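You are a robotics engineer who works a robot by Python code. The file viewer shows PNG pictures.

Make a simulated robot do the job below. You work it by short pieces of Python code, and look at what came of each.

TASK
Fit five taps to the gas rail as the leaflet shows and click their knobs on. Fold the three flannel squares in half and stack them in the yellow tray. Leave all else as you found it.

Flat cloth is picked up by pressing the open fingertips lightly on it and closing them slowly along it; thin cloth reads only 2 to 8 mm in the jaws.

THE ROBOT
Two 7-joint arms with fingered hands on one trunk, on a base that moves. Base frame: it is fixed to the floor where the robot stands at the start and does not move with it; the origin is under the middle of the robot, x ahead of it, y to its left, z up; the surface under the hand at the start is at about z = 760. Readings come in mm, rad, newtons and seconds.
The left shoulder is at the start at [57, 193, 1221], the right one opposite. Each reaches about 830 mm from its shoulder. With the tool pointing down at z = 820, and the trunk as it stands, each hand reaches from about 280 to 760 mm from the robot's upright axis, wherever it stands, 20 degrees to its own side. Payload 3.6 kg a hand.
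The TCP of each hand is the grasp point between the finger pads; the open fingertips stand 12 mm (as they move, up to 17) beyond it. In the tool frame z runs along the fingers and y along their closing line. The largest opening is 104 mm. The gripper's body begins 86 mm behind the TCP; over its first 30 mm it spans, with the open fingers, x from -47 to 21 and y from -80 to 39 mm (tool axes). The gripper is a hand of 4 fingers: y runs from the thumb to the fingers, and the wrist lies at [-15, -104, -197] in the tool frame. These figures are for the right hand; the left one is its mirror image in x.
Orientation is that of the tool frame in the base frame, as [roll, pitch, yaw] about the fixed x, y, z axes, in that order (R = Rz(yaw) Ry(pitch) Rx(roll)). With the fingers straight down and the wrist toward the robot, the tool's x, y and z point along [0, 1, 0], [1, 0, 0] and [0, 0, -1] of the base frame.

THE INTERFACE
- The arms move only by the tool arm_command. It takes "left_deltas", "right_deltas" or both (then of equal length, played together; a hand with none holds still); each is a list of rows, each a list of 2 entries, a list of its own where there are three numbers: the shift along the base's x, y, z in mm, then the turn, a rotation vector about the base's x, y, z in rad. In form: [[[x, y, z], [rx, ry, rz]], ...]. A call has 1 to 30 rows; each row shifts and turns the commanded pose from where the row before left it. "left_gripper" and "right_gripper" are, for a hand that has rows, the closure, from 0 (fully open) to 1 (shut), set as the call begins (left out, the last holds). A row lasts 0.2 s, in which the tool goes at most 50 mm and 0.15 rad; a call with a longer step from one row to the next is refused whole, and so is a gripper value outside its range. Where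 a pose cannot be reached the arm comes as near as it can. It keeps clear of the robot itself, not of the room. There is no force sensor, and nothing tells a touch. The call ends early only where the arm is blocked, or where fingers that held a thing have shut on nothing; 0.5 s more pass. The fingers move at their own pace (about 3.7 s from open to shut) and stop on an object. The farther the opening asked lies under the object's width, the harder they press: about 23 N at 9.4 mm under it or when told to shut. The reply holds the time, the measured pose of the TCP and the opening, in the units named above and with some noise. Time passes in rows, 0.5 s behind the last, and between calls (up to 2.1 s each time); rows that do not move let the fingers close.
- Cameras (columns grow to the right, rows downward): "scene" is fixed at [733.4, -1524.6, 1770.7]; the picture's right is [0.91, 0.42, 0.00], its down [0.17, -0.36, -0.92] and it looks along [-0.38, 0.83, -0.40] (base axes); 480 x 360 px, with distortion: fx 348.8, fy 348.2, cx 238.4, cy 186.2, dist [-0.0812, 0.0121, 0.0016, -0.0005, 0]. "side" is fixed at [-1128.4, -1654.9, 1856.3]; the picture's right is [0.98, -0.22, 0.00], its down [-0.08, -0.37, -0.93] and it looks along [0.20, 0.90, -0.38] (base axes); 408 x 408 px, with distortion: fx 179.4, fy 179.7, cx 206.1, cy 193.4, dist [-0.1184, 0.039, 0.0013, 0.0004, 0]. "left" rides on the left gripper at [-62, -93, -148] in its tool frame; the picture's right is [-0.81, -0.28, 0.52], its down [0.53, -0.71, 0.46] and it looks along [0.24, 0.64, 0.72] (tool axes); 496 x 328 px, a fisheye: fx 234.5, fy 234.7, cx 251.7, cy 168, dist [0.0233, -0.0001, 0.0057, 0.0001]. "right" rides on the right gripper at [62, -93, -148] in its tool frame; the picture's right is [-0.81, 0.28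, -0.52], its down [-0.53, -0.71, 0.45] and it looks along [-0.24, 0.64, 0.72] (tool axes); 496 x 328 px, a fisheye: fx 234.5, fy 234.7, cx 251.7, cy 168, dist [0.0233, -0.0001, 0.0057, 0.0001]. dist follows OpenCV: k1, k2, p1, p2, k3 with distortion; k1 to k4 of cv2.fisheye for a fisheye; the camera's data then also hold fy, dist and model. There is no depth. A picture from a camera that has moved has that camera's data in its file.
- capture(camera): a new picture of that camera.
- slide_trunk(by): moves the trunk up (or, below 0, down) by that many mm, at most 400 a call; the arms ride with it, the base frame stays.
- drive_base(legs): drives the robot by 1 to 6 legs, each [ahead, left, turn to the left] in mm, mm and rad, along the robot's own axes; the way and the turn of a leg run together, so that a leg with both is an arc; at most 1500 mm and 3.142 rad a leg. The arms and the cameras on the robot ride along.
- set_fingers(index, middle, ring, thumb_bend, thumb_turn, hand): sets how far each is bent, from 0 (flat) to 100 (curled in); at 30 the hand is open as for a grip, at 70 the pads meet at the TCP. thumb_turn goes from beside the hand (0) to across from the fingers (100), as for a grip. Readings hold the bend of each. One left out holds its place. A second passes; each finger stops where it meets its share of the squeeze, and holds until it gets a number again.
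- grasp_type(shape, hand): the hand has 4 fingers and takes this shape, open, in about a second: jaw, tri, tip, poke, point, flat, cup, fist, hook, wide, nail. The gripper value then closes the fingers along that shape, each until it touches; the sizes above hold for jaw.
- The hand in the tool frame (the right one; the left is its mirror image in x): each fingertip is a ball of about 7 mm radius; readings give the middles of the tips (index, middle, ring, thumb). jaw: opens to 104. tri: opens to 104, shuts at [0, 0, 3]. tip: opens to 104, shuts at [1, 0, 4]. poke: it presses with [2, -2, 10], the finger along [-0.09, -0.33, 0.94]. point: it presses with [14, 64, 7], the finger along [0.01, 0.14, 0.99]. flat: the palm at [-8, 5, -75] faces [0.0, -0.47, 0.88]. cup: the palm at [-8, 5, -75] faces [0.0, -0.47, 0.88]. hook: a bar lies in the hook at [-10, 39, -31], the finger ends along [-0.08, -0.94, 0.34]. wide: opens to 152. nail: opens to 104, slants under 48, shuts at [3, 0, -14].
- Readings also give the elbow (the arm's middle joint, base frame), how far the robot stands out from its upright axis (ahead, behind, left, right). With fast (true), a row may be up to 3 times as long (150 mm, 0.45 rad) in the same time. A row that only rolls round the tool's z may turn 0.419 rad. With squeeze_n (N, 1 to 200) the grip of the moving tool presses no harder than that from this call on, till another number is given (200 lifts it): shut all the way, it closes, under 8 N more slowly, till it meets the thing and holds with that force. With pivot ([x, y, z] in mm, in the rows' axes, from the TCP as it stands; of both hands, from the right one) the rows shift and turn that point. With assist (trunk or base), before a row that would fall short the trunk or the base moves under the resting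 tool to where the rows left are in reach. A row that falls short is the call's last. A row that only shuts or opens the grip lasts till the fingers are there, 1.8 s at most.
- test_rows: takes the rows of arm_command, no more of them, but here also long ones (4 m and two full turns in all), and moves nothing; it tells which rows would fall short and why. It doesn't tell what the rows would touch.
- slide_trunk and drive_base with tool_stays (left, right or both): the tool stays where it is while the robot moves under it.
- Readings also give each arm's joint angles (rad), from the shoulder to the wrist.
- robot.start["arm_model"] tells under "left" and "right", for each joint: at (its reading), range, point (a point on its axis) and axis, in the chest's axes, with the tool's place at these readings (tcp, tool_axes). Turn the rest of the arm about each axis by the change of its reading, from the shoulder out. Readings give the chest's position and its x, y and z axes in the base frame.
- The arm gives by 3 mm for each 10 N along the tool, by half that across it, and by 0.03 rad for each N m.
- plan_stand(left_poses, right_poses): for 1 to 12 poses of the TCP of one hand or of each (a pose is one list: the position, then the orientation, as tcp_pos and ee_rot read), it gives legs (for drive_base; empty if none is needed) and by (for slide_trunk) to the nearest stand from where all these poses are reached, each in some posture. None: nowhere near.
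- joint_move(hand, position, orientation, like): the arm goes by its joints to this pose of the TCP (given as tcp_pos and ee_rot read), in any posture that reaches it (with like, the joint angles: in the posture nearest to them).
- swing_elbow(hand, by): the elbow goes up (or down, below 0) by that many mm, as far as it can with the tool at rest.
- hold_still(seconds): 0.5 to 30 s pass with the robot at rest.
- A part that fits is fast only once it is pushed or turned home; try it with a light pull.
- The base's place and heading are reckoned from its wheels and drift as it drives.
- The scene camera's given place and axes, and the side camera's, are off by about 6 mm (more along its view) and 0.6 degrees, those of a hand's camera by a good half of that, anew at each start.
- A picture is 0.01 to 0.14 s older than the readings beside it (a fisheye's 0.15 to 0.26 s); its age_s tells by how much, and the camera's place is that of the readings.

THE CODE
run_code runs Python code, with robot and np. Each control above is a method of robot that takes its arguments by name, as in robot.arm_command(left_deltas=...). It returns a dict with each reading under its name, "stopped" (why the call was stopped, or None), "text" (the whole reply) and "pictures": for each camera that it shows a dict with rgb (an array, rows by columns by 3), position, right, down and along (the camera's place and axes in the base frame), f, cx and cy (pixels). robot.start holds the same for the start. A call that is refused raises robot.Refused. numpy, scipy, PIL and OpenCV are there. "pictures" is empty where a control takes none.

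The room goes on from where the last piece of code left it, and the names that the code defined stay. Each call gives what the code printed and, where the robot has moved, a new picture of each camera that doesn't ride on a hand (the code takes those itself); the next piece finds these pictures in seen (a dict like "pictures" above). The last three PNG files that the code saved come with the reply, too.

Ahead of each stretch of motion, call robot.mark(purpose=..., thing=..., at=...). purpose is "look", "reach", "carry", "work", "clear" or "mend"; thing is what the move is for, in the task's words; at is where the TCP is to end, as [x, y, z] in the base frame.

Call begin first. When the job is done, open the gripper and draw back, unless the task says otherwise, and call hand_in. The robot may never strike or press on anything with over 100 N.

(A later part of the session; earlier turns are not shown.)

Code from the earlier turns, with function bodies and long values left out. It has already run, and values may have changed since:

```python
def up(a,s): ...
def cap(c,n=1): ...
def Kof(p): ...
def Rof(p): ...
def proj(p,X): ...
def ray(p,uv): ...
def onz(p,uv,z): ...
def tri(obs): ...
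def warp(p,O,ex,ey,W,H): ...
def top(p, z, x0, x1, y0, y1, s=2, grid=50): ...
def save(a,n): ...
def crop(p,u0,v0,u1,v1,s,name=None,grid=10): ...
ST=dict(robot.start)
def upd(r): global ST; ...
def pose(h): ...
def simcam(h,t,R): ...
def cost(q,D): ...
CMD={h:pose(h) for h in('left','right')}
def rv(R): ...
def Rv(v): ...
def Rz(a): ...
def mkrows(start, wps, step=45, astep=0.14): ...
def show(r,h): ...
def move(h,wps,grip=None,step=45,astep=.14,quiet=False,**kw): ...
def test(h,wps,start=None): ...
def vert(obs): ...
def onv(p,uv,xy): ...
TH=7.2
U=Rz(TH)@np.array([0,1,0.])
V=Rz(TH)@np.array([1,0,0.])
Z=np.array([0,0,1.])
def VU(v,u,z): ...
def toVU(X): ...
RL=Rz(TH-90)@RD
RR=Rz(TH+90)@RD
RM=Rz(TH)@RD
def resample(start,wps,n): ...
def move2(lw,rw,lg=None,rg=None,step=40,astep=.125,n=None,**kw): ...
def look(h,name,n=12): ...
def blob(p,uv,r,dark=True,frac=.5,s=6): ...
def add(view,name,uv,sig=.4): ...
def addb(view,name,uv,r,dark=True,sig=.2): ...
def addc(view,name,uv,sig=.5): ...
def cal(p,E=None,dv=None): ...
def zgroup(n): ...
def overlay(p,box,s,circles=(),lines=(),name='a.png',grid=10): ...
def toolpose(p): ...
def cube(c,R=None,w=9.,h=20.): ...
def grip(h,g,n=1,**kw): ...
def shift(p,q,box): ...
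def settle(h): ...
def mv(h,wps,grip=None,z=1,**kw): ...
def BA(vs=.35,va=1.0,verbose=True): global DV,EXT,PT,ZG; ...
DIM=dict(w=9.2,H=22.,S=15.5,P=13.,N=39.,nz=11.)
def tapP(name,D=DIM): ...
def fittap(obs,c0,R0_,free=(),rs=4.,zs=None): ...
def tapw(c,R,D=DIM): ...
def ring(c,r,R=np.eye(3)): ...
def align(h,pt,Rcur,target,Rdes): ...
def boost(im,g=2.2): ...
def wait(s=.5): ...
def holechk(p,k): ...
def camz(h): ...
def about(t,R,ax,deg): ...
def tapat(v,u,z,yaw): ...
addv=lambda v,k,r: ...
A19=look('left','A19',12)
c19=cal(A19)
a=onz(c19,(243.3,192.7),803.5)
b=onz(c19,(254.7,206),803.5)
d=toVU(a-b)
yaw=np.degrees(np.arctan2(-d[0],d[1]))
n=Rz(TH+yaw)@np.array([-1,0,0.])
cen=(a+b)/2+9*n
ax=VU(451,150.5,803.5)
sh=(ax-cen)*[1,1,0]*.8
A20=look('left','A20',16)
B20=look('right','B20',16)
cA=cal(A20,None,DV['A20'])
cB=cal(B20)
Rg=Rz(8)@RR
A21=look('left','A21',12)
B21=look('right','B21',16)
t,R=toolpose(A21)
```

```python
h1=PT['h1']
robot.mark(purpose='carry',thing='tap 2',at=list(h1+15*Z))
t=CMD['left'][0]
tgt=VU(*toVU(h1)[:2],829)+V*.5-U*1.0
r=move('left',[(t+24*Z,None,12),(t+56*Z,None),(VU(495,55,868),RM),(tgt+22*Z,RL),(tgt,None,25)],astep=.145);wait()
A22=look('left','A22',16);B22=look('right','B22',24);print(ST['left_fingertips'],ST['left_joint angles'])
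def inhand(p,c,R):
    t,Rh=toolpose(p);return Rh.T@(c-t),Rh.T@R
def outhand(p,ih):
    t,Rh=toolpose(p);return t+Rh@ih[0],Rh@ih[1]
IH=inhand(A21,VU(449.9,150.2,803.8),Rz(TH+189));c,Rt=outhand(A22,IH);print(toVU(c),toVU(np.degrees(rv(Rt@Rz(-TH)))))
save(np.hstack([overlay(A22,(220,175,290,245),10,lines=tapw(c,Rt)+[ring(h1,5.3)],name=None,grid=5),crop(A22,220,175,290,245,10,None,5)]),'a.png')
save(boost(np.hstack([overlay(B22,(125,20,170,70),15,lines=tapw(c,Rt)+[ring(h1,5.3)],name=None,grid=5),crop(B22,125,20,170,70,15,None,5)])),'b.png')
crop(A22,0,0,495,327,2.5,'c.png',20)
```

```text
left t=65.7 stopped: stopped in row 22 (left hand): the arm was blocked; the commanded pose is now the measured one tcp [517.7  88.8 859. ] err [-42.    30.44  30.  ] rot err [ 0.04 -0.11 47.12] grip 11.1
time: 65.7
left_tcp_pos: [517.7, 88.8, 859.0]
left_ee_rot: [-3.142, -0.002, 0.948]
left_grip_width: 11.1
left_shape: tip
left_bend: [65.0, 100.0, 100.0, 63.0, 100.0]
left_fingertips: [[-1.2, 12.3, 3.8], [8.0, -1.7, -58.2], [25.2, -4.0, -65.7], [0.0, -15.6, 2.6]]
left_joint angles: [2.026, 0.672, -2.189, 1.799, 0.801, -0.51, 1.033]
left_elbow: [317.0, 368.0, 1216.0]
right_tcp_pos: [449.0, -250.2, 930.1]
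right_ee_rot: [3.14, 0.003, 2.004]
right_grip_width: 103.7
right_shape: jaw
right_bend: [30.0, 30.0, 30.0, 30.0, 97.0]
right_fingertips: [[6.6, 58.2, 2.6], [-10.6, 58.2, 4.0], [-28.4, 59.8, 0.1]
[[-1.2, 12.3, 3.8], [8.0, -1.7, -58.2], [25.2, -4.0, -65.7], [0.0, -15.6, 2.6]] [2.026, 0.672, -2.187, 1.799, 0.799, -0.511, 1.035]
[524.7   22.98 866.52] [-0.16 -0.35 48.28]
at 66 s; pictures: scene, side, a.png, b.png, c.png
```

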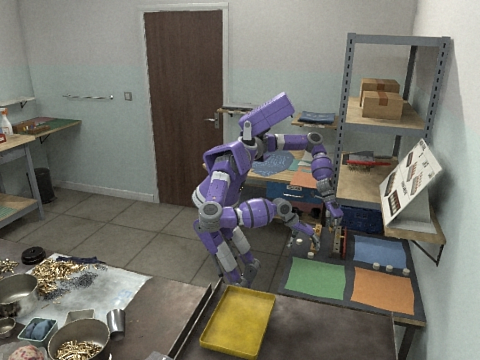

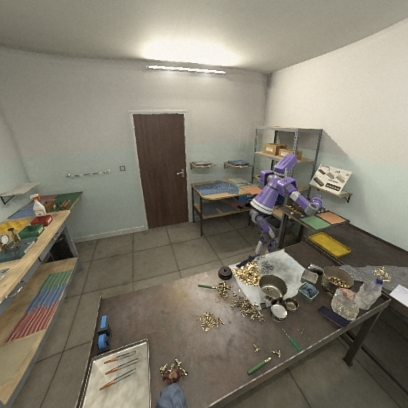

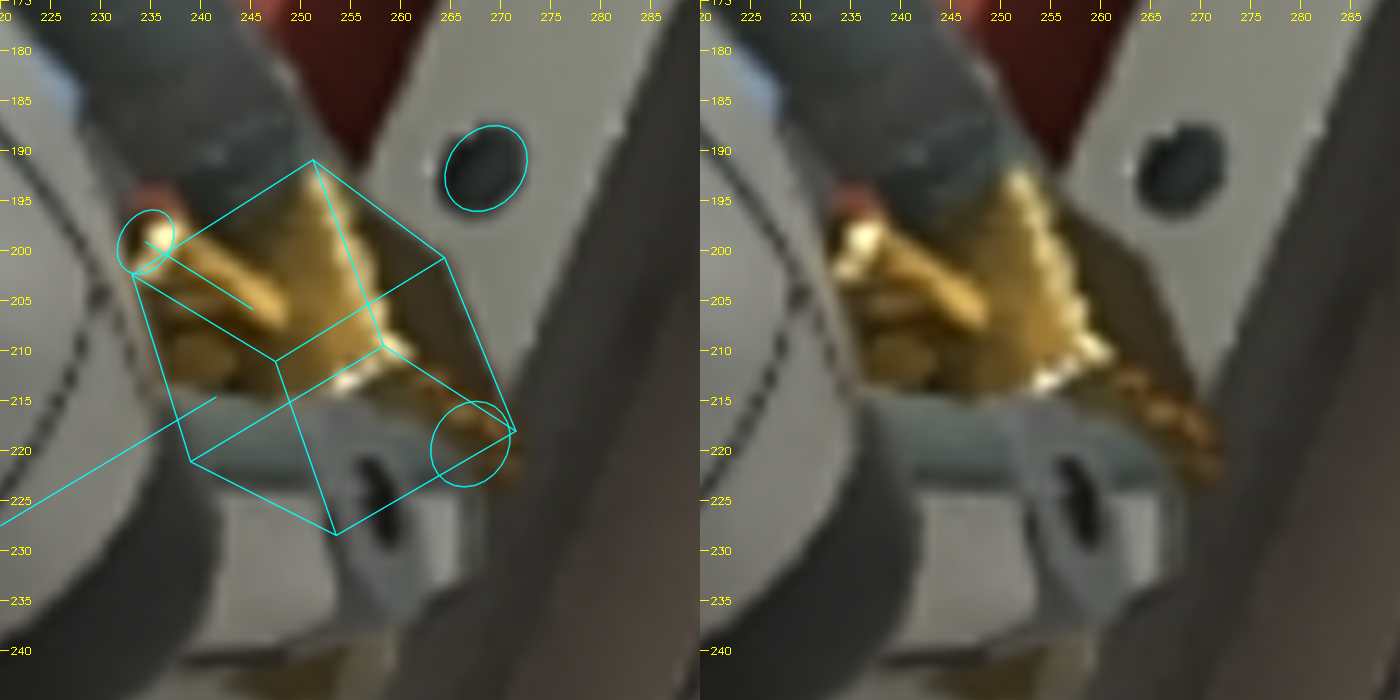

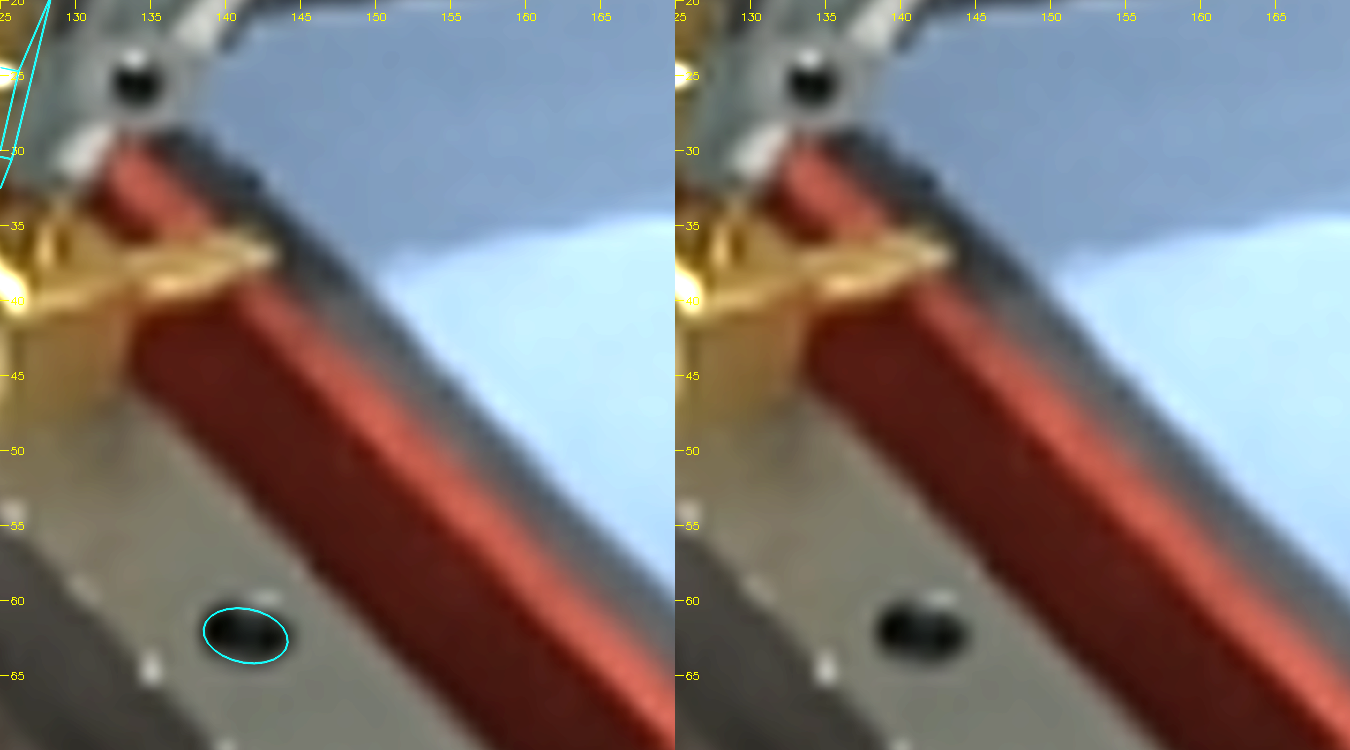

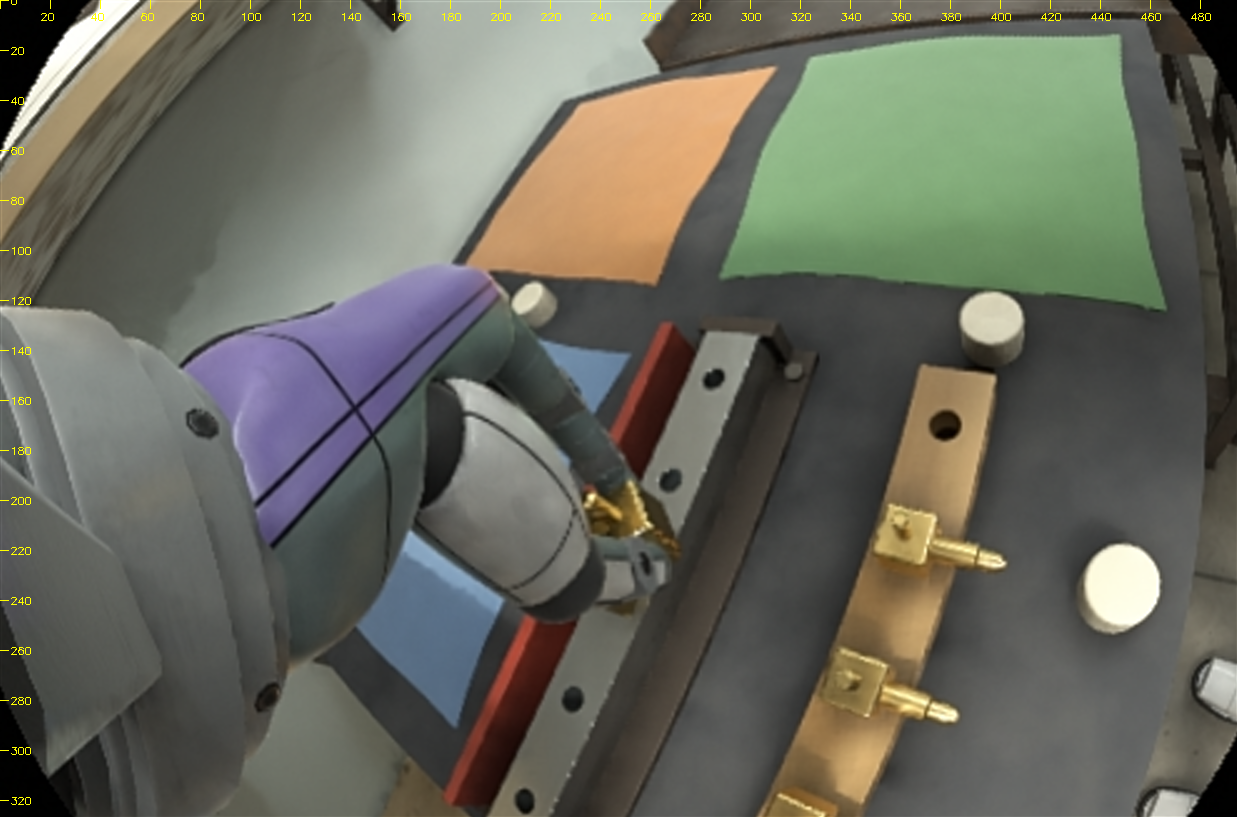

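```python
print(r['text'])
CMD['left']=pose('left')
t_,R_=toolpose(A22);print(t_-CMD['left'][0])
AM=robot.start['arm_model']
def chest(): return np.array(ST['chest position']),np.array(ST['chest axes']).T
def fk(h,q,ch=None):
    m=AM[h];R=np.eye(3);t=np.zeros(3);P=[];Ax=[]
    for i in range(7):
        p=R@np.array(m['point'][i])+t;a=R@np.array(m['axis'][i]);a/=np.linalg.norm(a);P.append(p);Ax.append(a)
        Ri=Rv(a*(q[i]-m['at'][i]));R=Ri@R;t=Ri@(t-p)+p
    cp,cR=ch or chest()
    return cR@(R@np.array(m['tcp'])+t)+cp,cR@R@np.array(m['tool_axes']).T,np.array(P)@cR.T+cp,np.array(Ax)@cR.T
q=np.array(ST['left_joint angles']);t,R,Pj,Ax=fk('left',q);print(t,ST['left_tcp_pos'],Pj[3],ST['left_elbow']);print(toVU(Pj))
def dpost(X):
    w=toVU(X);dv=np.maximum(np.maximum(485-w[...,0],w[...,0]-925),0);du=np.maximum(215-w[...,1],0);return np.hypot(dv,du)
def armpts(Pj,Ax):
    e=Pj[5]+Ax[4]*((Pj[3]-Pj[5])@Ax[4]);return np.array([e+(Pj[5]-e)*s for s in np.linspace(0,1,11)])
print(dpost(armpts(Pj,Ax)))
tr=robot.test_rows(left_deltas=[[[0,0,5],[0,0,0]]]);print({k:v for k,v in tr.items() if k!='pictures'})
```

```text
time: 65.7
left_tcp_pos: [517.7, 88.8, 859.0]
left_ee_rot: [-3.142, -0.002, 0.948]
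left_grip_width: 11.1
left_shape: tip
left_bend: [65.0, 100.0, 100.0, 63.0, 100.0]
left_fingertips: [[-1.2, 12.3, 3.8], [8.0, -1.7, -58.2], [25.2, -4.0, -65.7], [0.0, -15.6, 2.6]]
left_joint angles: [2.026, 0.672, -2.189, 1.799, 0.801, -0.51, 1.033]
left_elbow: [317.0, 368.0, 1216.0]
right_tcp_pos: [449.0, -250.2, 930.1]
right_ee_rot: [3.14, 0.003, 2.004]
right_grip_width: 103.7
right_shape: jaw
right_bend: [30.0, 30.0, 30.0, 30.0, 97.0]
right_fingertips: [[6.6, 58.2, 2.6], [-10.6, 58.2, 4.0], [-28.4, 59.8, 0.1], [-0.4, -59.3, 2.5]]
right_joint angles: [0.777, 1.197, -0.517, 2.152, 1.011, -1.047, 0.339]
right_elbow: [127.0, -478.0, 1111.0]
left joints allow a turn about the tool's z of: [0.175, -2.793]
trunk travel left (down, up): [-450.0, 87.0]
robot x, y, heading: [0.9, -1.4, 0.002]
stands out: [570.0, 260.0, 440.0, 550.0]
chest position: [38.5, -0.1, 1228.0]
chest axes: [[0.9188, 0.0001, -0.3947], [0.0, 1.0, 0.0001], [0.3947, -0.0001, 0.9188]]
stopped in row 22 (left hand): the arm was blocked; the commanded pose is now the measured one
[ 0.72 -0.22 -0.19]
[518.04  89.2  858.76] [517.6, 88.7, 858.9] [ 316.45  368.19 1216.  ] [317.0, 368.0, 1216.0]
[[  72.13  116.38 1220.12]
 [  80.65  183.84 1220.12]
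 [ 160.51  232.54 1223.72]
 [ 360.1   325.62 1216.  ]
 [ 410.03  262.03 1163.06]
 [ 458.44  105.36 1055.97]
 [ 482.77   82.93 1012.09]]
[ 97.69  90.58  83.47  76.35  69.24  62.13  57.72  62.74  75.52  92.92 112.82]
{'stopped': None, 'text': 'every row is in reach\nleft fingertips at the last pose, as now bent (base frame): [[527.0, 81.0, 860.0], [521.0, 97.0, 923.0], [530.0, 112.0, 930.0], [505.0, 98.0, 861.0]]', 'every row is in reach': '', 'left fingertips at the last pose, as now bent (base frame)': [[527.0, 81.0, 860.0], [521.0, 97.0, 923.0], [530.0, 112.0, 930.0], [505.0, 98.0, 861.0]]}
at 66 s; pictures: scene, side
```

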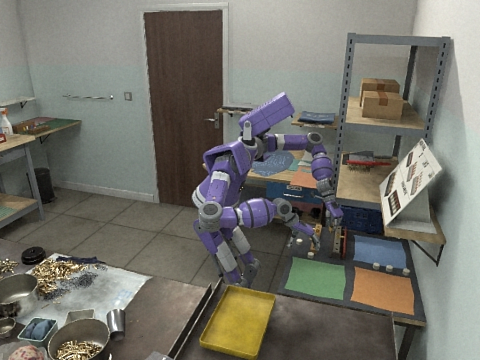

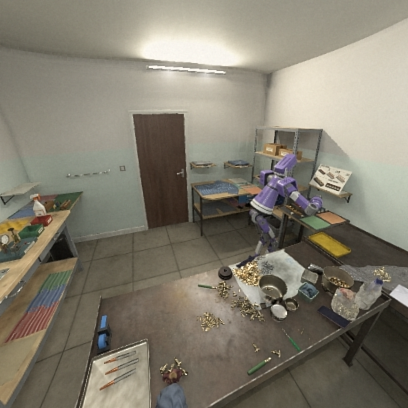

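```python
def jac(h,q,ch=None):
    t,R,P,A=fk(h,q,ch);return np.r_[np.cross(A,t-P).T,A.T*200],t,R,P,A
def ik(h,q,t1,R1,ez=None,ch=None,it=40):
    q=np.array(q,float)
    for i in range(it):
        J,t,R,P,A=jac(h,q,ch);e=np.r_[t1-t,200*rv(R1@R.T)]
        if ez is not None:
            Je=np.zeros(7);Je[:3]=np.cross(A[:3],P[3]-P[:3])[:,2];J=np.vstack([J,Je]);e=np.r_[e,ez-P[3][2]]
        if np.linalg.norm(e)<.05:break
        dq=J.T@np.linalg.solve(J@J.T+25*np.eye(len(e)),e);q+=dq*min(1,.2/np.abs(dq).max())
    return q,np.linalg.norm(e)
def family(h,q,t1,R1,ch=None,n=120):
    q,e=ik(h,q,t1,R1,None,ch,100);out=[];rg=np.array(AM[h]['range'])
    if e>1: return []
    for sgn in(1,-1):
        qq=q.copy();prev=None;L=[]
        for i in range(n):
            J=jac(h,qq,ch)[0];nv=np.linalg.svd(J)[2][-1]
            if prev is None: nv=nv*sgn
            elif nv@prev<0: nv=-nv
            prev=nv;qq,_=ik(h,qq+.05*nv,t1,R1,None,ch,5);L.append(qq.copy())
        out=out+L if sgn==1 else L[::-1]+[q]+out
    return [x for x in out if (x>rg[:,0]).all() and (x<rg[:,1]).all()]
def rep(h,q,ch=None):
    t,R,P,A=fk(h,q,ch);return 'elbow %s clr %.0f q %s'%(toVU(P[3]).round(),dpost(armpts(P,A)).min(),q.round(2))
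def famrep(h,q,t1,R1,every=5,ch=None):
    for x in family(h,q,t1,R1,ch,70)[::every]: print('  ',rep(h,x,ch))
print('now');famrep('left',q,*CMD['left'])
q0=np.array(robot.start['left_joint angles'])
print('hole1 L');famrep('left',q0,VU(562,-12,808),RL)
print('hole0 L');famrep('left',q0,VU(562,-66,808),RL)
```

```text
now
   elbow [199. 145. 933.] clr 113 q [ 0.72 -0.07 -0.03  1.8   0.28 -1.56 -0.51]
   elbow [208. 182. 934.] clr 113 q [ 0.73  0.06 -0.15  1.8   0.38 -1.51 -0.37]
   elbow [218. 219. 941.] clr 110 q [ 0.76  0.19 -0.27  1.8   0.47 -1.45 -0.24]
   elbow [231. 252. 954.] clr 105 q [ 0.8   0.32 -0.4   1.8   0.56 -1.38 -0.11]
   elbow [245. 282. 972.] clr 98 q [ 0.87  0.43 -0.54  1.8   0.63 -1.3   0.01]
   elbow [260. 306. 994.] clr 92 q [ 0.95  0.54 -0.68  1.8   0.69 -1.22  0.12]
   elbow [ 274.  325. 1018.] clr 86 q [ 1.04  0.62 -0.84  1.8   0.75 -1.14  0.22]
   elbow [ 288.  339. 1043.] clr 80 q [ 1.16  0.69 -1.01  1.8   0.79 -1.05  0.32]
   elbow [ 301.  348. 1069.] clr 75 q [ 1.28  0.74 -1.18  1.8   0.82 -0.97  0.41]
   elbow [ 313.  352. 1094.] clr 71 q [ 1.41  0.77 -1.35  1.8   0.84 -0.89  0.5 ]
   elbow [ 324.  354. 1119.] clr 68 q [ 1.54  0.78 -1.53  1.8   0.86 -0.82  0.59]
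   elbow [ 334.  351. 1144.] clr 65 q [ 1.67  0.78 -1.7   1.8   0.87 -0.74  0.68]
   elbow [ 344.  346. 1168.] clr 63 q [ 1.8   0.76 -1.87  1.8   0.86 -0.66  0.78]
   elbow [ 353.  337. 1193.] clr 60 q [ 1.92  0.72 -2.04  1.8   0.84 -0.59  0.9 ]
   elbow [ 360.  325. 1216.] clr 58 q [ 2.03  0.67 -2.19  1.8   0.8  -0.51  1.03]
   elbow [ 366.  311. 1237.] clr 58 q [ 2.12  0.61 -2.32  1.8   0.73 -0.44  1.19]
   elbow [ 371.  296. 1255.] clr 57 q [ 2.19  0.55 -2.43  1.8   0.64 -0.38  1.36]
   elbow [ 374.  281. 1270.] clr 58 q [ 2.24  0.5  -2.52  1.8   0.53 -0.34  1.54]
hole1 L
   elbow [ 291.   53. 1028.] clr 123 q [ 1.2  -0.4   0.7   1.05 -0.09 -1.69 -1.74]
   elbow [ 289.   69. 1016.] clr 123 q [ 1.15 -0.33  0.54  1.05  0.06 -1.69 -1.65]
   elbow [ 288.   87. 1005.] clr 123 q [ 1.11 -0.26  0.38  1.05  0.21 -1.68 -1.56]
   elbow [288. 107. 998.] clr 121 q [ 1.08 -0.18  0.23  1.05  0.36 -1.65 -1.48]
   elbow [290. 128. 994.] clr 112 q [ 1.07 -0.1   0.07  1.05  0.52 -1.62 -1.4 ]
   elbow [294. 150. 993.] clr 101 q [ 1.07 -0.01 -0.08  1.05  0.67 -1.56 -1.32]
   elbow [299. 171. 995.] clr 91 q [ 1.08  0.07 -0.24  1.05  0.82 -1.5  -1.25]
   elbow [ 305.  192. 1002.] clr 80 q [ 1.11  0.15 -0.4   1.05  0.96 -1.43 -1.2 ]
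   elbow [ 313.  210. 1011.] clr 68 q [ 1.15  0.23 -0.56  1.05  1.11 -1.35 -1.15]
   elbow [ 321.  226. 1023.] clr 57 q [ 1.2   0.29 -0.72  1.05  1.25 -1.27 -1.11]
   elbow [ 329.  239. 1038.] clr 48 q [ 1.27  0.35 -0.89  1.05  1.38 -1.18 -1.09]
   elbow [ 338.  249. 1054.] clr 40 q [ 1.34  0.4  -1.06  1.05  1.52 -1.1  -1.08]
   elbow [ 347.  255. 1071.] clr 34 q [ 1.41  0.43 -1.24  1.05  1.66 -1.01 -1.08]
   elbow [ 355.  259. 1088.] clr 31 q [ 1.49  0.45 -1.41  1.05  1.8  -0.93 -1.09]
   elbow [ 362.  259. 1105.] clr 28 q [ 1.57  0.45 -1.57  1.05  1.95 -0.86 -1.12]
   elbow [ 369.  257. 1122.] clr 24 q [ 1.65  0.45 -1.73  1.05  2.1  -0.79 -1.17]
   elbow [ 375.  252. 1138.] clr 22 q [ 1.72  0.43 -1.89  1.05  2.27 -0.73 -1.23]
   elbow [ 380.  246. 1152.] clr 23 q [ 1.79  0.41 -2.03  1.05  2.44 -0.68 -1.3 ]
   elbow [ 384.  238. 1165.] clr 27 q [ 1.85  0.37 -2.16  1.05  2.61 -0.64 -1.39]
   elbow [ 388.  229. 1177.] clr 29 q [ 1.9   0.34 -2.29  1.05  2.8  -0.62 -1.49]
hole0 L
   elbow [ 289.   51. 1027.] clr 177 q [ 1.18 -0.39  0.5   0.95  0.03 -1.59 -1.58]
   elbow [ 289.   67. 1017.] clr 172 q [ 1.14 -0.32  0.34  0.95  0.18 -1.58 -1.5 ]
   elbow [ 291.   85. 1010.] clr 163 q [ 1.12 -0.25  0.17  0.95  0.34 -1.56 -1.42]
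   elbow [ 295.  104. 1006.] clr 154 q [ 1.12 -0.17  0.01  0.95  0.49 -1.52 -1.34]
   elbow [ 300.  123. 1005.] clr 142 q [ 1.12 -0.09 -0.15  0.95  0.64 -1.48 -1.27]
   elbow [ 307.  142. 1007.] clr 129 q [ 1.14 -0.01 -0.31  0.95  0.79 -1.42 -1.2 ]
   elbow [ 314.  160. 1013.] clr 117 q [ 1.17  0.06 -0.47  0.95  0.94 -1.35 -1.15]
   elbow [ 323.  176. 1021.] clr 103 q [ 1.21  0.13 -0.64  0.95  1.09 -1.28 -1.1 ]
   elbow [ 331.  189. 1032.] clr 91 q [ 1.26  0.19 -0.8   0.95  1.23 -1.2  -1.07]
   elbow [ 340.  200. 1046.] clr 81 q [ 1.32  0.23 -0.97  0.95  1.38 -1.12 -1.04]
   elbow [ 349.  208. 1060.] clr 72 q [ 1.39  0.27 -1.14  0.95  1.52 -1.04 -1.03]
   elbow [ 357.  213. 1076.] clr 64 q [ 1.46  0.3  -1.31  0.95  1.67 -0.96 -1.03]
   elbow [ 365.  215. 1092.] clr 58 q [ 1.54  0.31 -1.48  0.95  1.82 -0.89 -1.05]
   elbow [ 372.  215. 1108.] clr 54 q [ 1.61  0.31 -1.64  0.95  1.98 -0.82 -1.08]
   elbow [ 378.  212. 1124.] clr 53 q [ 1.68  0.3  -1.8   0.95  2.15 -0.76 -1.13]
   elbow [ 382.  206. 1138.] clr 54 q [ 1.74  0.28 -1.94  0.95  2.32 -0.7  -1.19]
   elbow [ 386.  200. 1151.] clr 54 q [ 1.8   0.25 -2.08  0.95  2.5  -0.66 -1.27]
   elbow [ 389.  192. 1163.] clr 58 q [ 1.85  0.22 -2.21  0.95  2.68 -0.63 -1.36]
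at 66 s; pictures: none, as the robot has not moved
```

```python
def simpath(h,q,start,wps,ch=None):
    rows,end=mkrows(start,wps,15,.05);t,R=start;q=np.array(q,float);out=[]
    for d,a in rows:
        t=t+d;R=Rv(a)@R;q,e=ik(h,q,t,R,None,ch,10);out.append(q.copy())
    return out
def simrep(h,wps,every=5):
    o=simpath(h,ST[h+'_joint angles'],CMD[h],wps)
    cl=[dpost(armpts(*fk(h,x)[2:])).min() for x in o]
    print('min clr %.0f at %d/%d'%(min(cl),np.argmin(cl),len(cl)),'end',rep(h,o[-1]));return o
qq=[1.525,0.592,-1.705,1.688,0.972,-1.876,2.89]
o=simpath('left',qq,(VU(451,151,798),RR),[(VU(449,151,853),None),(VU(495,55,868),RM),CMD['left']]);print(rep('left',o[-1]))
robot.mark(purpose='mend',thing='tap 2',at=list(CMD['left'][0]))
r=upd(robot.swing_elbow(hand='left',by=-278));show(r,'left');print(ST['left_elbow'],rep('left',np.array(ST['left_joint angles'])),r['text'][-200:])
o=simrep('left',[(tgt+22*Z,RL),(tgt,None),(tgt-22*Z,None)])
print(test('left',[(tgt+22*Z,RL),(tgt,None),(tgt-22*Z,None)]).split('\n')[0])
```

```text
elbow [ 359.  328. 1212.] clr 58 q [ 2.01  0.68 -2.16  1.8   0.81 -0.52  1.01]
left t=69.0 stopped: None tcp [518.1  89.1 858.8] err [ 0.5  0.4 -0.1] rot err [-0.05  0.12 -0.  ] grip 10.6
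[191.0, 250.0, 943.0] elbow [221. 225. 943.] clr 109 q [ 0.76  0.21 -0.29  1.8   0.49 -1.44 -0.22] robot x, y, heading: [0.9, -1.4, 0.002]
stands out: [570.0, 260.0, 310.0, 550.0]
chest position: [39.0, 0.2, 1228.4]
chest axes: [[0.9189, 0.0, -0.3944], [0.0, 1.0, -0.0002], [0.3944, 0.0002, 0.9189]]
min clr 73 at 16/21 end elbow [ 307.  195. 1004.] clr 78 q [ 1.12  0.16 -0.43  1.04  0.99 -1.41 -1.19]
every row is in reach
at 69 s; pictures: scene, side
```

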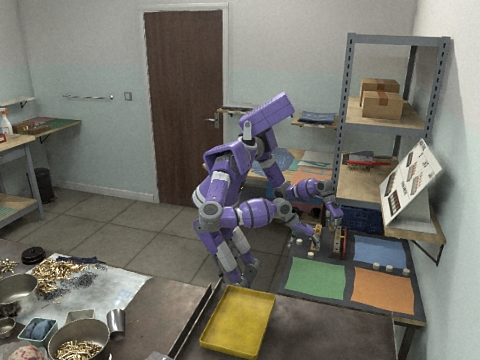

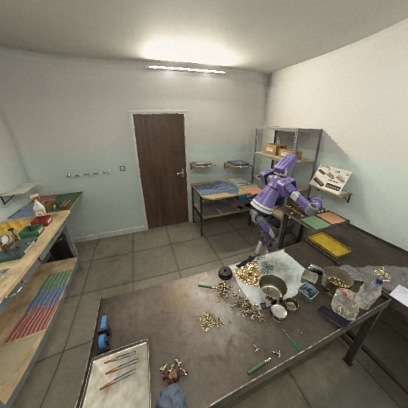

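```python
def sync(h):
    CMD[h]=pose(h)
_move=move
def move(h,wps,*a,**k):
    r=_move(h,wps,*a,**k)
    if r['stopped']: sync(h);raise RuntimeError('stopped: '+r['stopped'])
    return r
robot.mark(purpose='carry',thing='tap 2',at=list(h1+15*Z))
r=move('left',[(tgt+20*Z,RL),(tgt,None,25)],astep=.145);wait()
A23=look('left','A23',16);B23=look('right','B23',24);print(ST['left_fingertips'],rep('left',np.array(ST['left_joint angles'])))
IH=inhand(A21,VU(449.9,150.2,803.8),Rz(TH+189));c,Rt=outhand(A23,IH);print(toVU(c),toVU(np.degrees(rv(Rt@Rz(-TH)))))
save(np.hstack([overlay(A23,(220,175,290,245),10,lines=tapw(c,Rt)+[ring(h1,5.3)],name=None,grid=5),crop(A23,220,175,290,245,10,None,5)]),'a.png')
save(boost(np.hstack([overlay(B23,(125,20,170,70),15,lines=tapw(c,Rt)+[ring(h1,5.3)],name=None,grid=5),crop(B23,125,20,170,70,15,None,5)])),'b.png')
crop(A23,0,0,495,327,2.5,'c.png',20);print(holechk(A23,0),holechk(A23,3))
```

```text
left t=70.7 stopped: None tcp [560.4  58.2 829.1] err [ 0.7  -0.16  0.1 ] rot err [-0.04  0.11 -0.1 ] grip 10.6
[[-1.6, 12.0, 5.0], [8.0, -1.7, -58.2], [25.2, -4.0, -65.7], [0.0, -15.6, 2.6]] elbow [ 313.  206. 1010.] clr 70 q [ 1.15  0.21 -0.48  1.11  1.05 -1.43 -1.12]
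[564.01 -12.49 836.91] [-0.27 -0.35  1.04]
[-0.21  0.18] [0.   0.17]
at 71 s; pictures: scene, side, a.png, b.png, c.png
```

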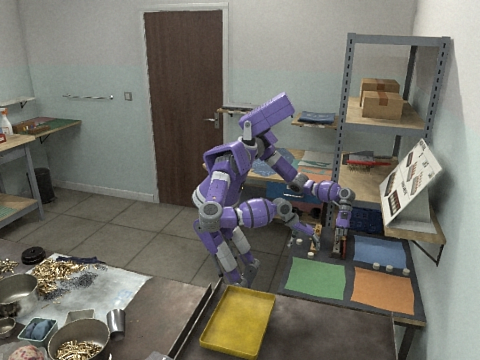

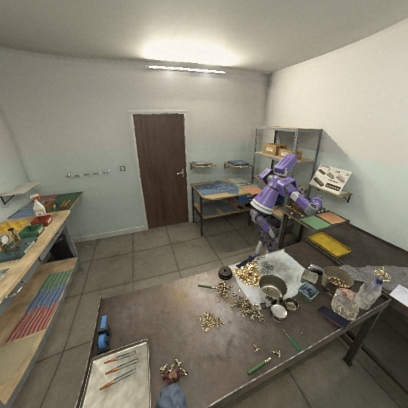

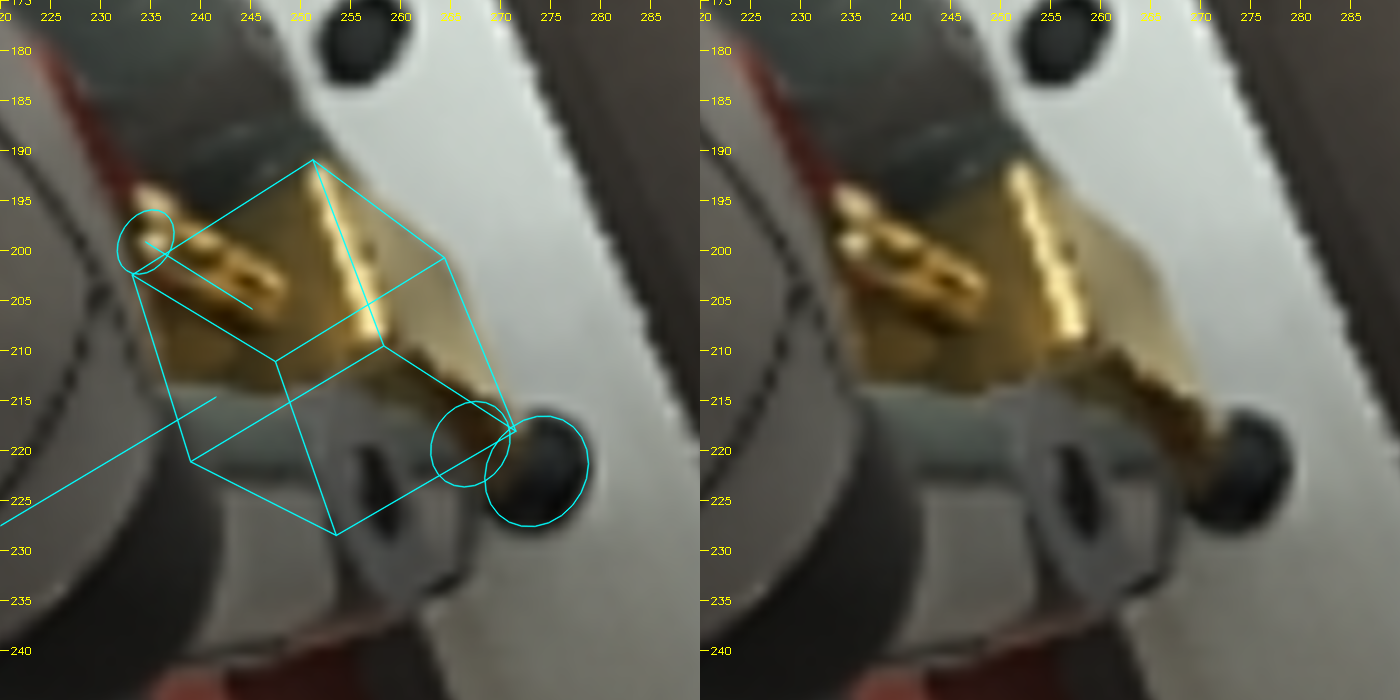

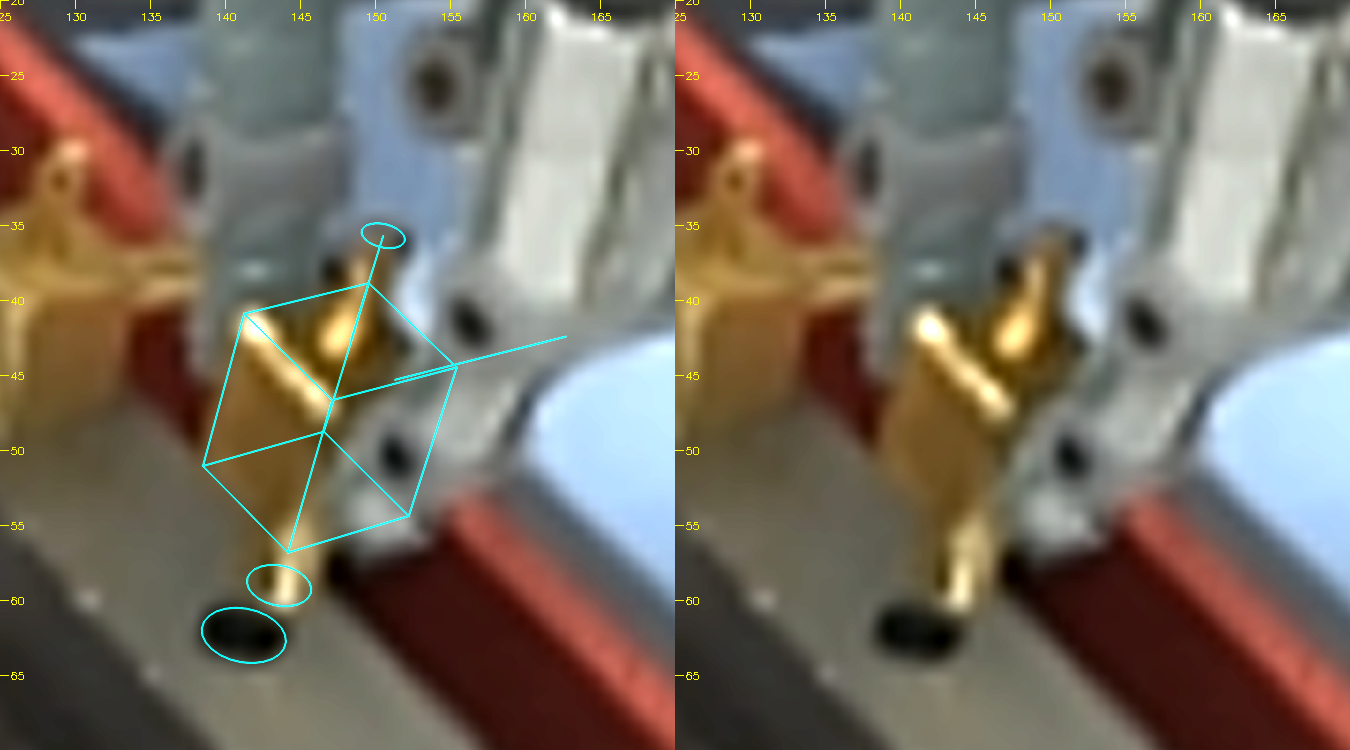

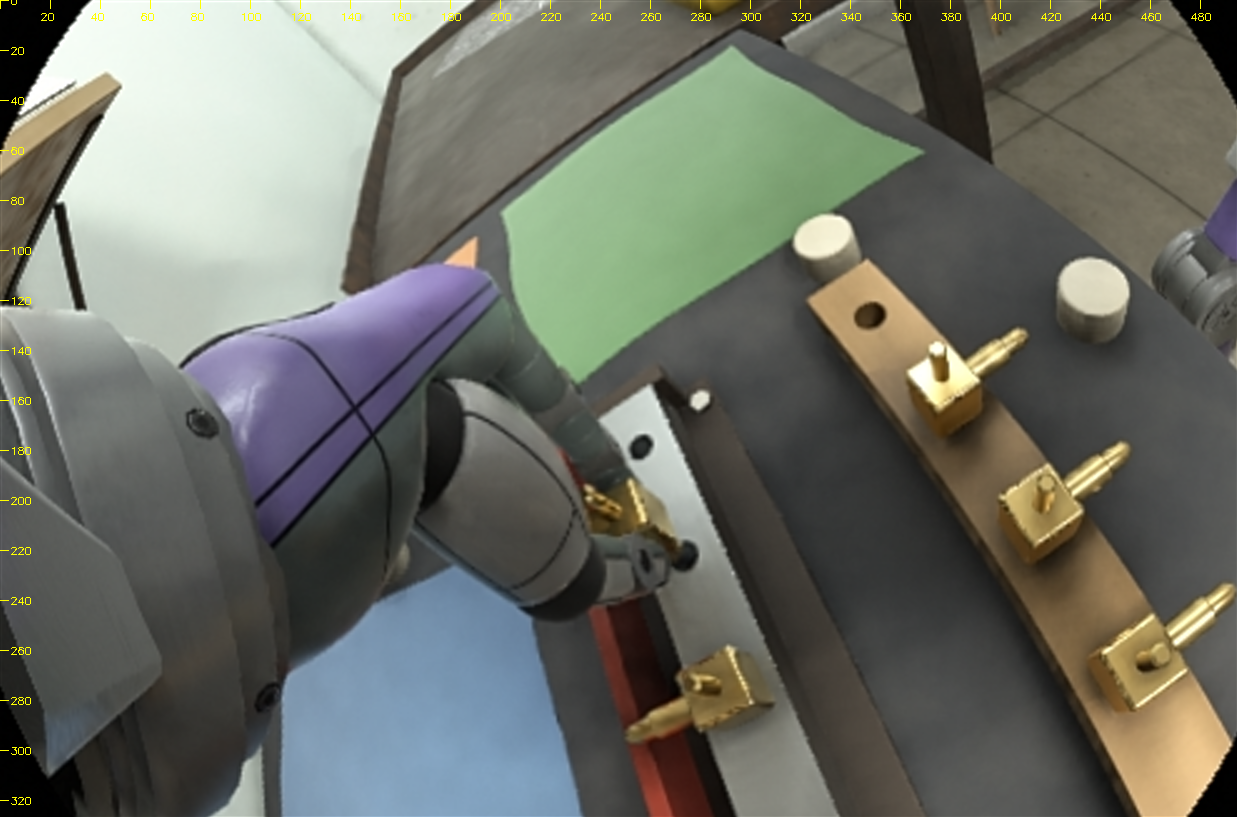

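```python
cA=cal(A23);cB=cal(B23)
c,Rt,D=fittap([(cA,'st',(234.7,197.2)),(cA,'sb',(245.5,204.8)),(cA,'mm',(251.8,190.8)),(cA,'mp',(258.3,209.3)),(cA,'mmb',(264.8,200.3)),(cA,'mpb',(271.8,218.2)),
 (cB,'st',(150.2,36)),(cB,'mp',(141.3,41)),(cB,'mm',(147,47.3)),(cB,'peg',(143.4,59.3)),(cB,'mpb',(138.5,51))],c,Rt,rs=2.)
def insert(k,c,Rt):
    hole=PT['h%d'%k];peg=c+Rt@tapP('peg')
    t1,R1=align('left',peg,Rt,hole+3*Z,Rz(TH))
    r=move('left',[(t1,R1,3),(t1-7*Z,None,2.5)],quiet=True);e=toVU(pose('left')[0]-CMD['left'][0]);print('entry err',e)
    if e[2]>1.6: print('not in');return False
    robot.mark(purpose='work',thing='tap',at=list(t1-18*Z))
    r=move('left',[(t1-17*Z,None,5),(t1-22*Z,None,2.5)]);return t1-17.5*Z
seat=insert(1,c,Rt);wait()
A24=look('left','A24',12);B24=look('right','B24',16);W=tapw(PT['h1']+22.4*Z,Rz(TH))
overlay(A24,(220,175,290,245),10,lines=W,name='a.png',grid=5);save(boost(overlay(B24,(125,25,170,75),15,lines=W,name=None,grid=5)),'b.png')
```

```text
res [ 0.2  0.6 -0.   0.2  0.1 -0.5  0.1 -0.4  0.2  0.3 -0.3 -0.2  0.4  0.1  0.   0.1 -0.1 -0.2  0.1 -0.3  0.   0.1]
top [563.62 -13.17 836.79] rot(vuz) [ 1.11 -0.5  -1.23] {} peg [564.17 -12.64 800.3 ] sd [0.23 0.26 0.36 0.67 0.66 1.02]
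entry err [ 0.61 -0.32  0.02]
left t=73.4 stopped: None tcp [558.7  59.6 806.1] err [ 0.85 -0.34  4.22] rot err [-0.15 -0.2   0.29] grip 10.6
at 74 s; pictures: scene, side, a.png, b.png
```

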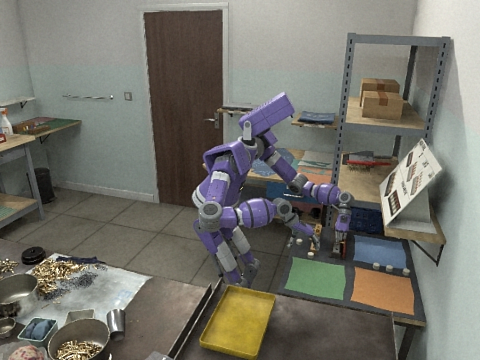

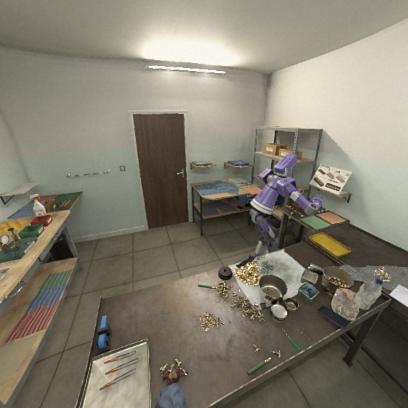

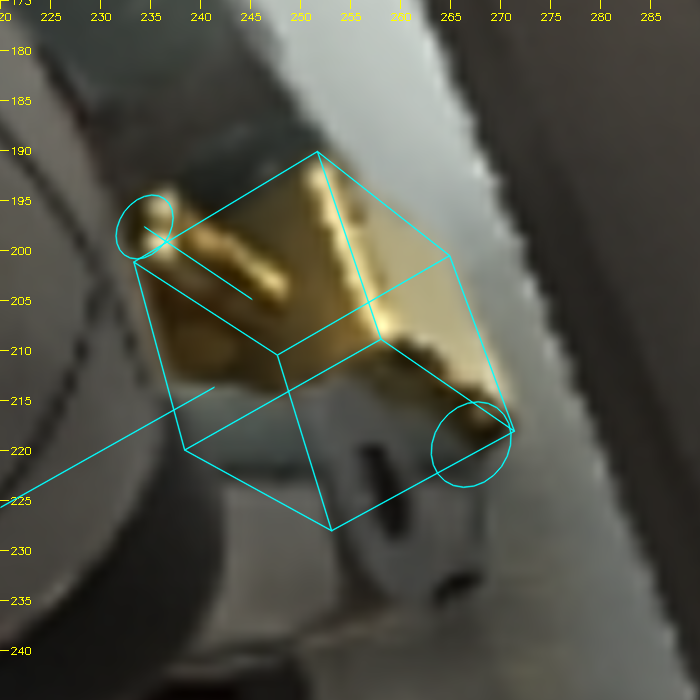

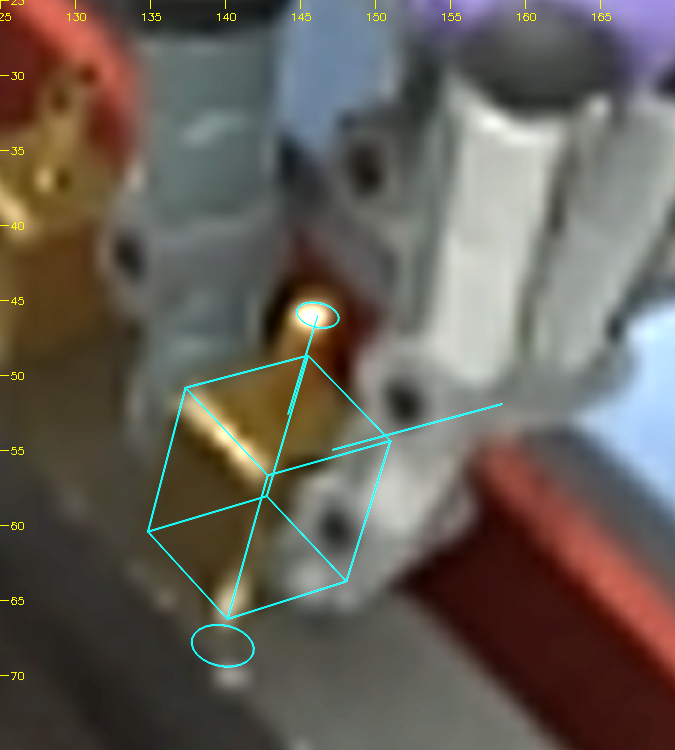

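```python
print(toVU(seat),toVU(toolpose(A23)[0]-A23['cmd'][0]))
r=move('left',[(seat+3*Z,None,4)]);print(toVU(camz('left')-CMD['left'][0]))
```

```text
[560.96 -10.45 806.38] [ 1.73 -0.81  0.1 ]
left t=74.7 stopped: None tcp [558.6  59.5 809.3] err [ 0.75 -0.44 -0.08] rot err [ 0.06 -0.05  0.29] grip 10.5
[ 1.76 -1.16 -0.31]
at 75 s; pictures: scene, side
```

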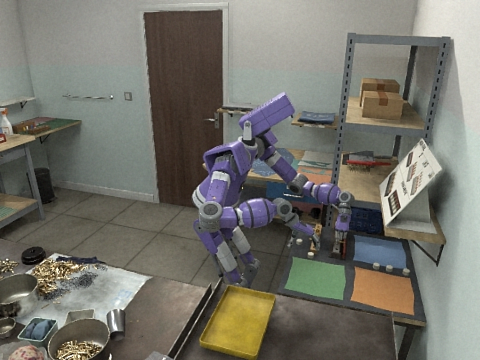

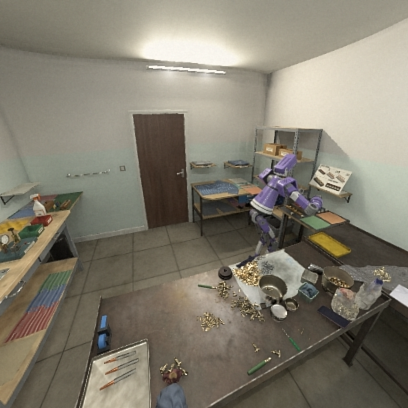

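```python
r=move('left',[(seat-3.5*Z,None,3.5)])
robot.mark(purpose='clear',thing='tap 2',at=list(seat+45*Z))
def release(h,t,g=.68):
    r=move(h,[(t,None)],grip=g,quiet=True)
    if ST[h+'_grip_width']<104*(1-g)-6: grip(h,g)
release('left',seat-.5*Z)
def ik(h,q,t1,R1,ez=None,ch=None,it=40,lim=False):
    q=np.array(q,float);rg=np.array(AM[h]['range'])+[.03,-.03]
    for i in range(it):
        J,t,R,P,A=jac(h,q,ch);e=np.r_[t1-t,200*rv(R1@R.T)]
        if np.linalg.norm(e)<.05:break
        w=np.ones(7)
        for k in range(3):
            Jw=J*w;dq=Jw.T@np.linalg.solve(Jw@Jw.T+25*np.eye(6),e)
            bad=((q+dq>rg[:,1])&(dq>0))|((q+dq<rg[:,0])&(dq<0))
            if not lim or not bad.any():break
            w[bad]=0
        q+=dq*min(1,.2/max(1e-9,np.abs(dq).max()))
    return q,np.linalg.norm(e)
def simpath(h,q,start,wps,ch=None):
    rows,end=mkrows(start,wps,15,.05);t,R=start;q=np.array(q,float);out=[]
    for d,a in rows:
        t=t+d;R=Rv(a)@R;q,e=ik(h,q,t,R,None,ch,10,True);out.append(q.copy())
        if e>3: print('  short',toVU(t).round(),round(e))
    return out
q=np.array(ST['left_joint angles']);st=CMD['left']
segs=[('to tap1',[(seat+45*Z,RL),(VU(452,-11.7,845),RL),(VU(452,-11.7,797),RL)]),
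('hole3',[(VU(452,-11.7,853),RL),(VU(505,35,868),RM),(VU(561.5,96.7,855),RR),(VU(561.5,96.7,807),RR)]),
('to tap3',[(VU(561.5,96.7,850),RR),(VU(451.5,96.5,845),RR),(VU(451.5,96.5,797),RR)]),
('hole0',[(VU(451.5,96.5,853),RR),(VU(480,-20,868),RM),(VU(562.4,-65,855),RL),(VU(562.4,-65,807),RL)]),
('to tap2',[(VU(562.4,-65,850),RL),(VU(452,42.4,850),RL),(VU(452,42.4,797),RL)]),
('hole4',[(VU(452,42.4,853),RL),(VU(500,70,868),RM),(VU(561,130,872),RR),(VU(561,150.6,850),RR),(VU(561,150.6,807),RR)])]
for n,w in segs:
    o=simpath('left',q,st,w);cl=[dpost(armpts(*fk('left',x)[2:])).min() for x in o];q=o[-1];st=w[-1]
    print(n,'min clr %.0f at %d/%d'%(min(cl),np.argmin(cl),len(cl)),rep('left',q))
```

```text
left t=75.3 stopped: None tcp [558.9  59.6 806.3] err [ 1.05 -0.34  3.42] rot err [-0.04 -0.18  0.29] grip 10.5
left t=76.7 stopped: None tcp [559.   59.6 806.3] err [ 1.15 -0.34  0.42] rot err [ 0.06 -0.05  0.29] grip 36.0
[[0.2, 24.0, 4.1], [7.7, -3.8, -48.5], [25.5, -7.2, -57.8], [-0.2, -24.9, 3.2]]
to tap1 min clr 67 at 3/16 elbow [228. 250. 951.] clr 109 q [ 0.79  0.32 -0.5   1.62  0.98 -1.42 -0.92]
hole3 min clr 107 at 3/72 elbow [270.  78. 994.] clr 197 q [ 1.04 -0.26 -0.03  1.06 -0.84 -1.85  1.71]
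  short [493.  97. 847.] 4
  short [479.  97. 846.] 7
  short [465.  97. 846.] 10
  short [451.  97. 845.] 12
  short [451.  97. 833.] 7
to tap3 min clr 197 at 0/15 elbow [160.  59. 943.] clr 228 q [ 0.63 -0.36 -0.09  1.59 -1.02 -1.91  1.56]
  short [452.  96. 839.] 7
  short [452.  96. 853.] 13
  short [452.  93. 853.] 9
  short [453.  89. 854.] 6
hole0 min clr 115 at 67/72 elbow [ 312.  155. 1010.] clr 120 q [ 1.16  0.04 -0.42  0.95  0.9  -1.37 -1.17]
to tap2 min clr 69 at 13/18 elbow [206. 260. 943.] clr 71 q [ 0.7   0.33 -0.3   1.66  0.98 -1.53 -1.05]
hole4 min clr 69 at 3/74 elbow [260.  88. 982.] clr 160 q [ 0.98 -0.25  0.11  1.18 -0.93 -1.78  1.56]
at 77 s; pictures: scene, side
```

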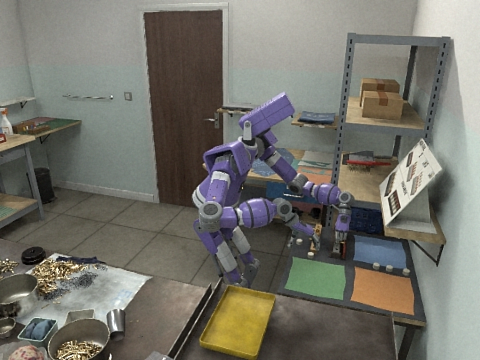

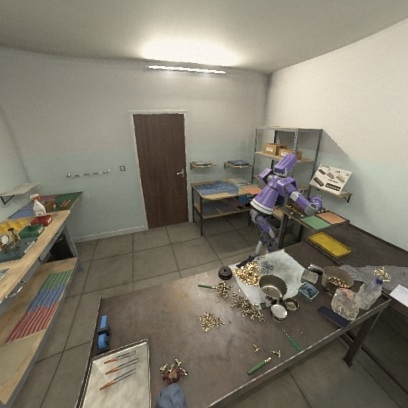

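```python
A25=look('left','A25',16)
W=tapat(452.2,-11.7,803.5,180)+tapat(451.8,42.4,803.5,180)+tapat(451.5,96.5,803.5,180)
W=[w for i,w in enumerate(W) if i%10 in(0,6,7,9)]
overlay(A23,(350,120,496,295),7,lines=W,name='a.png',grid=10)
```

```text
at 77 s; pictures: a.png
```

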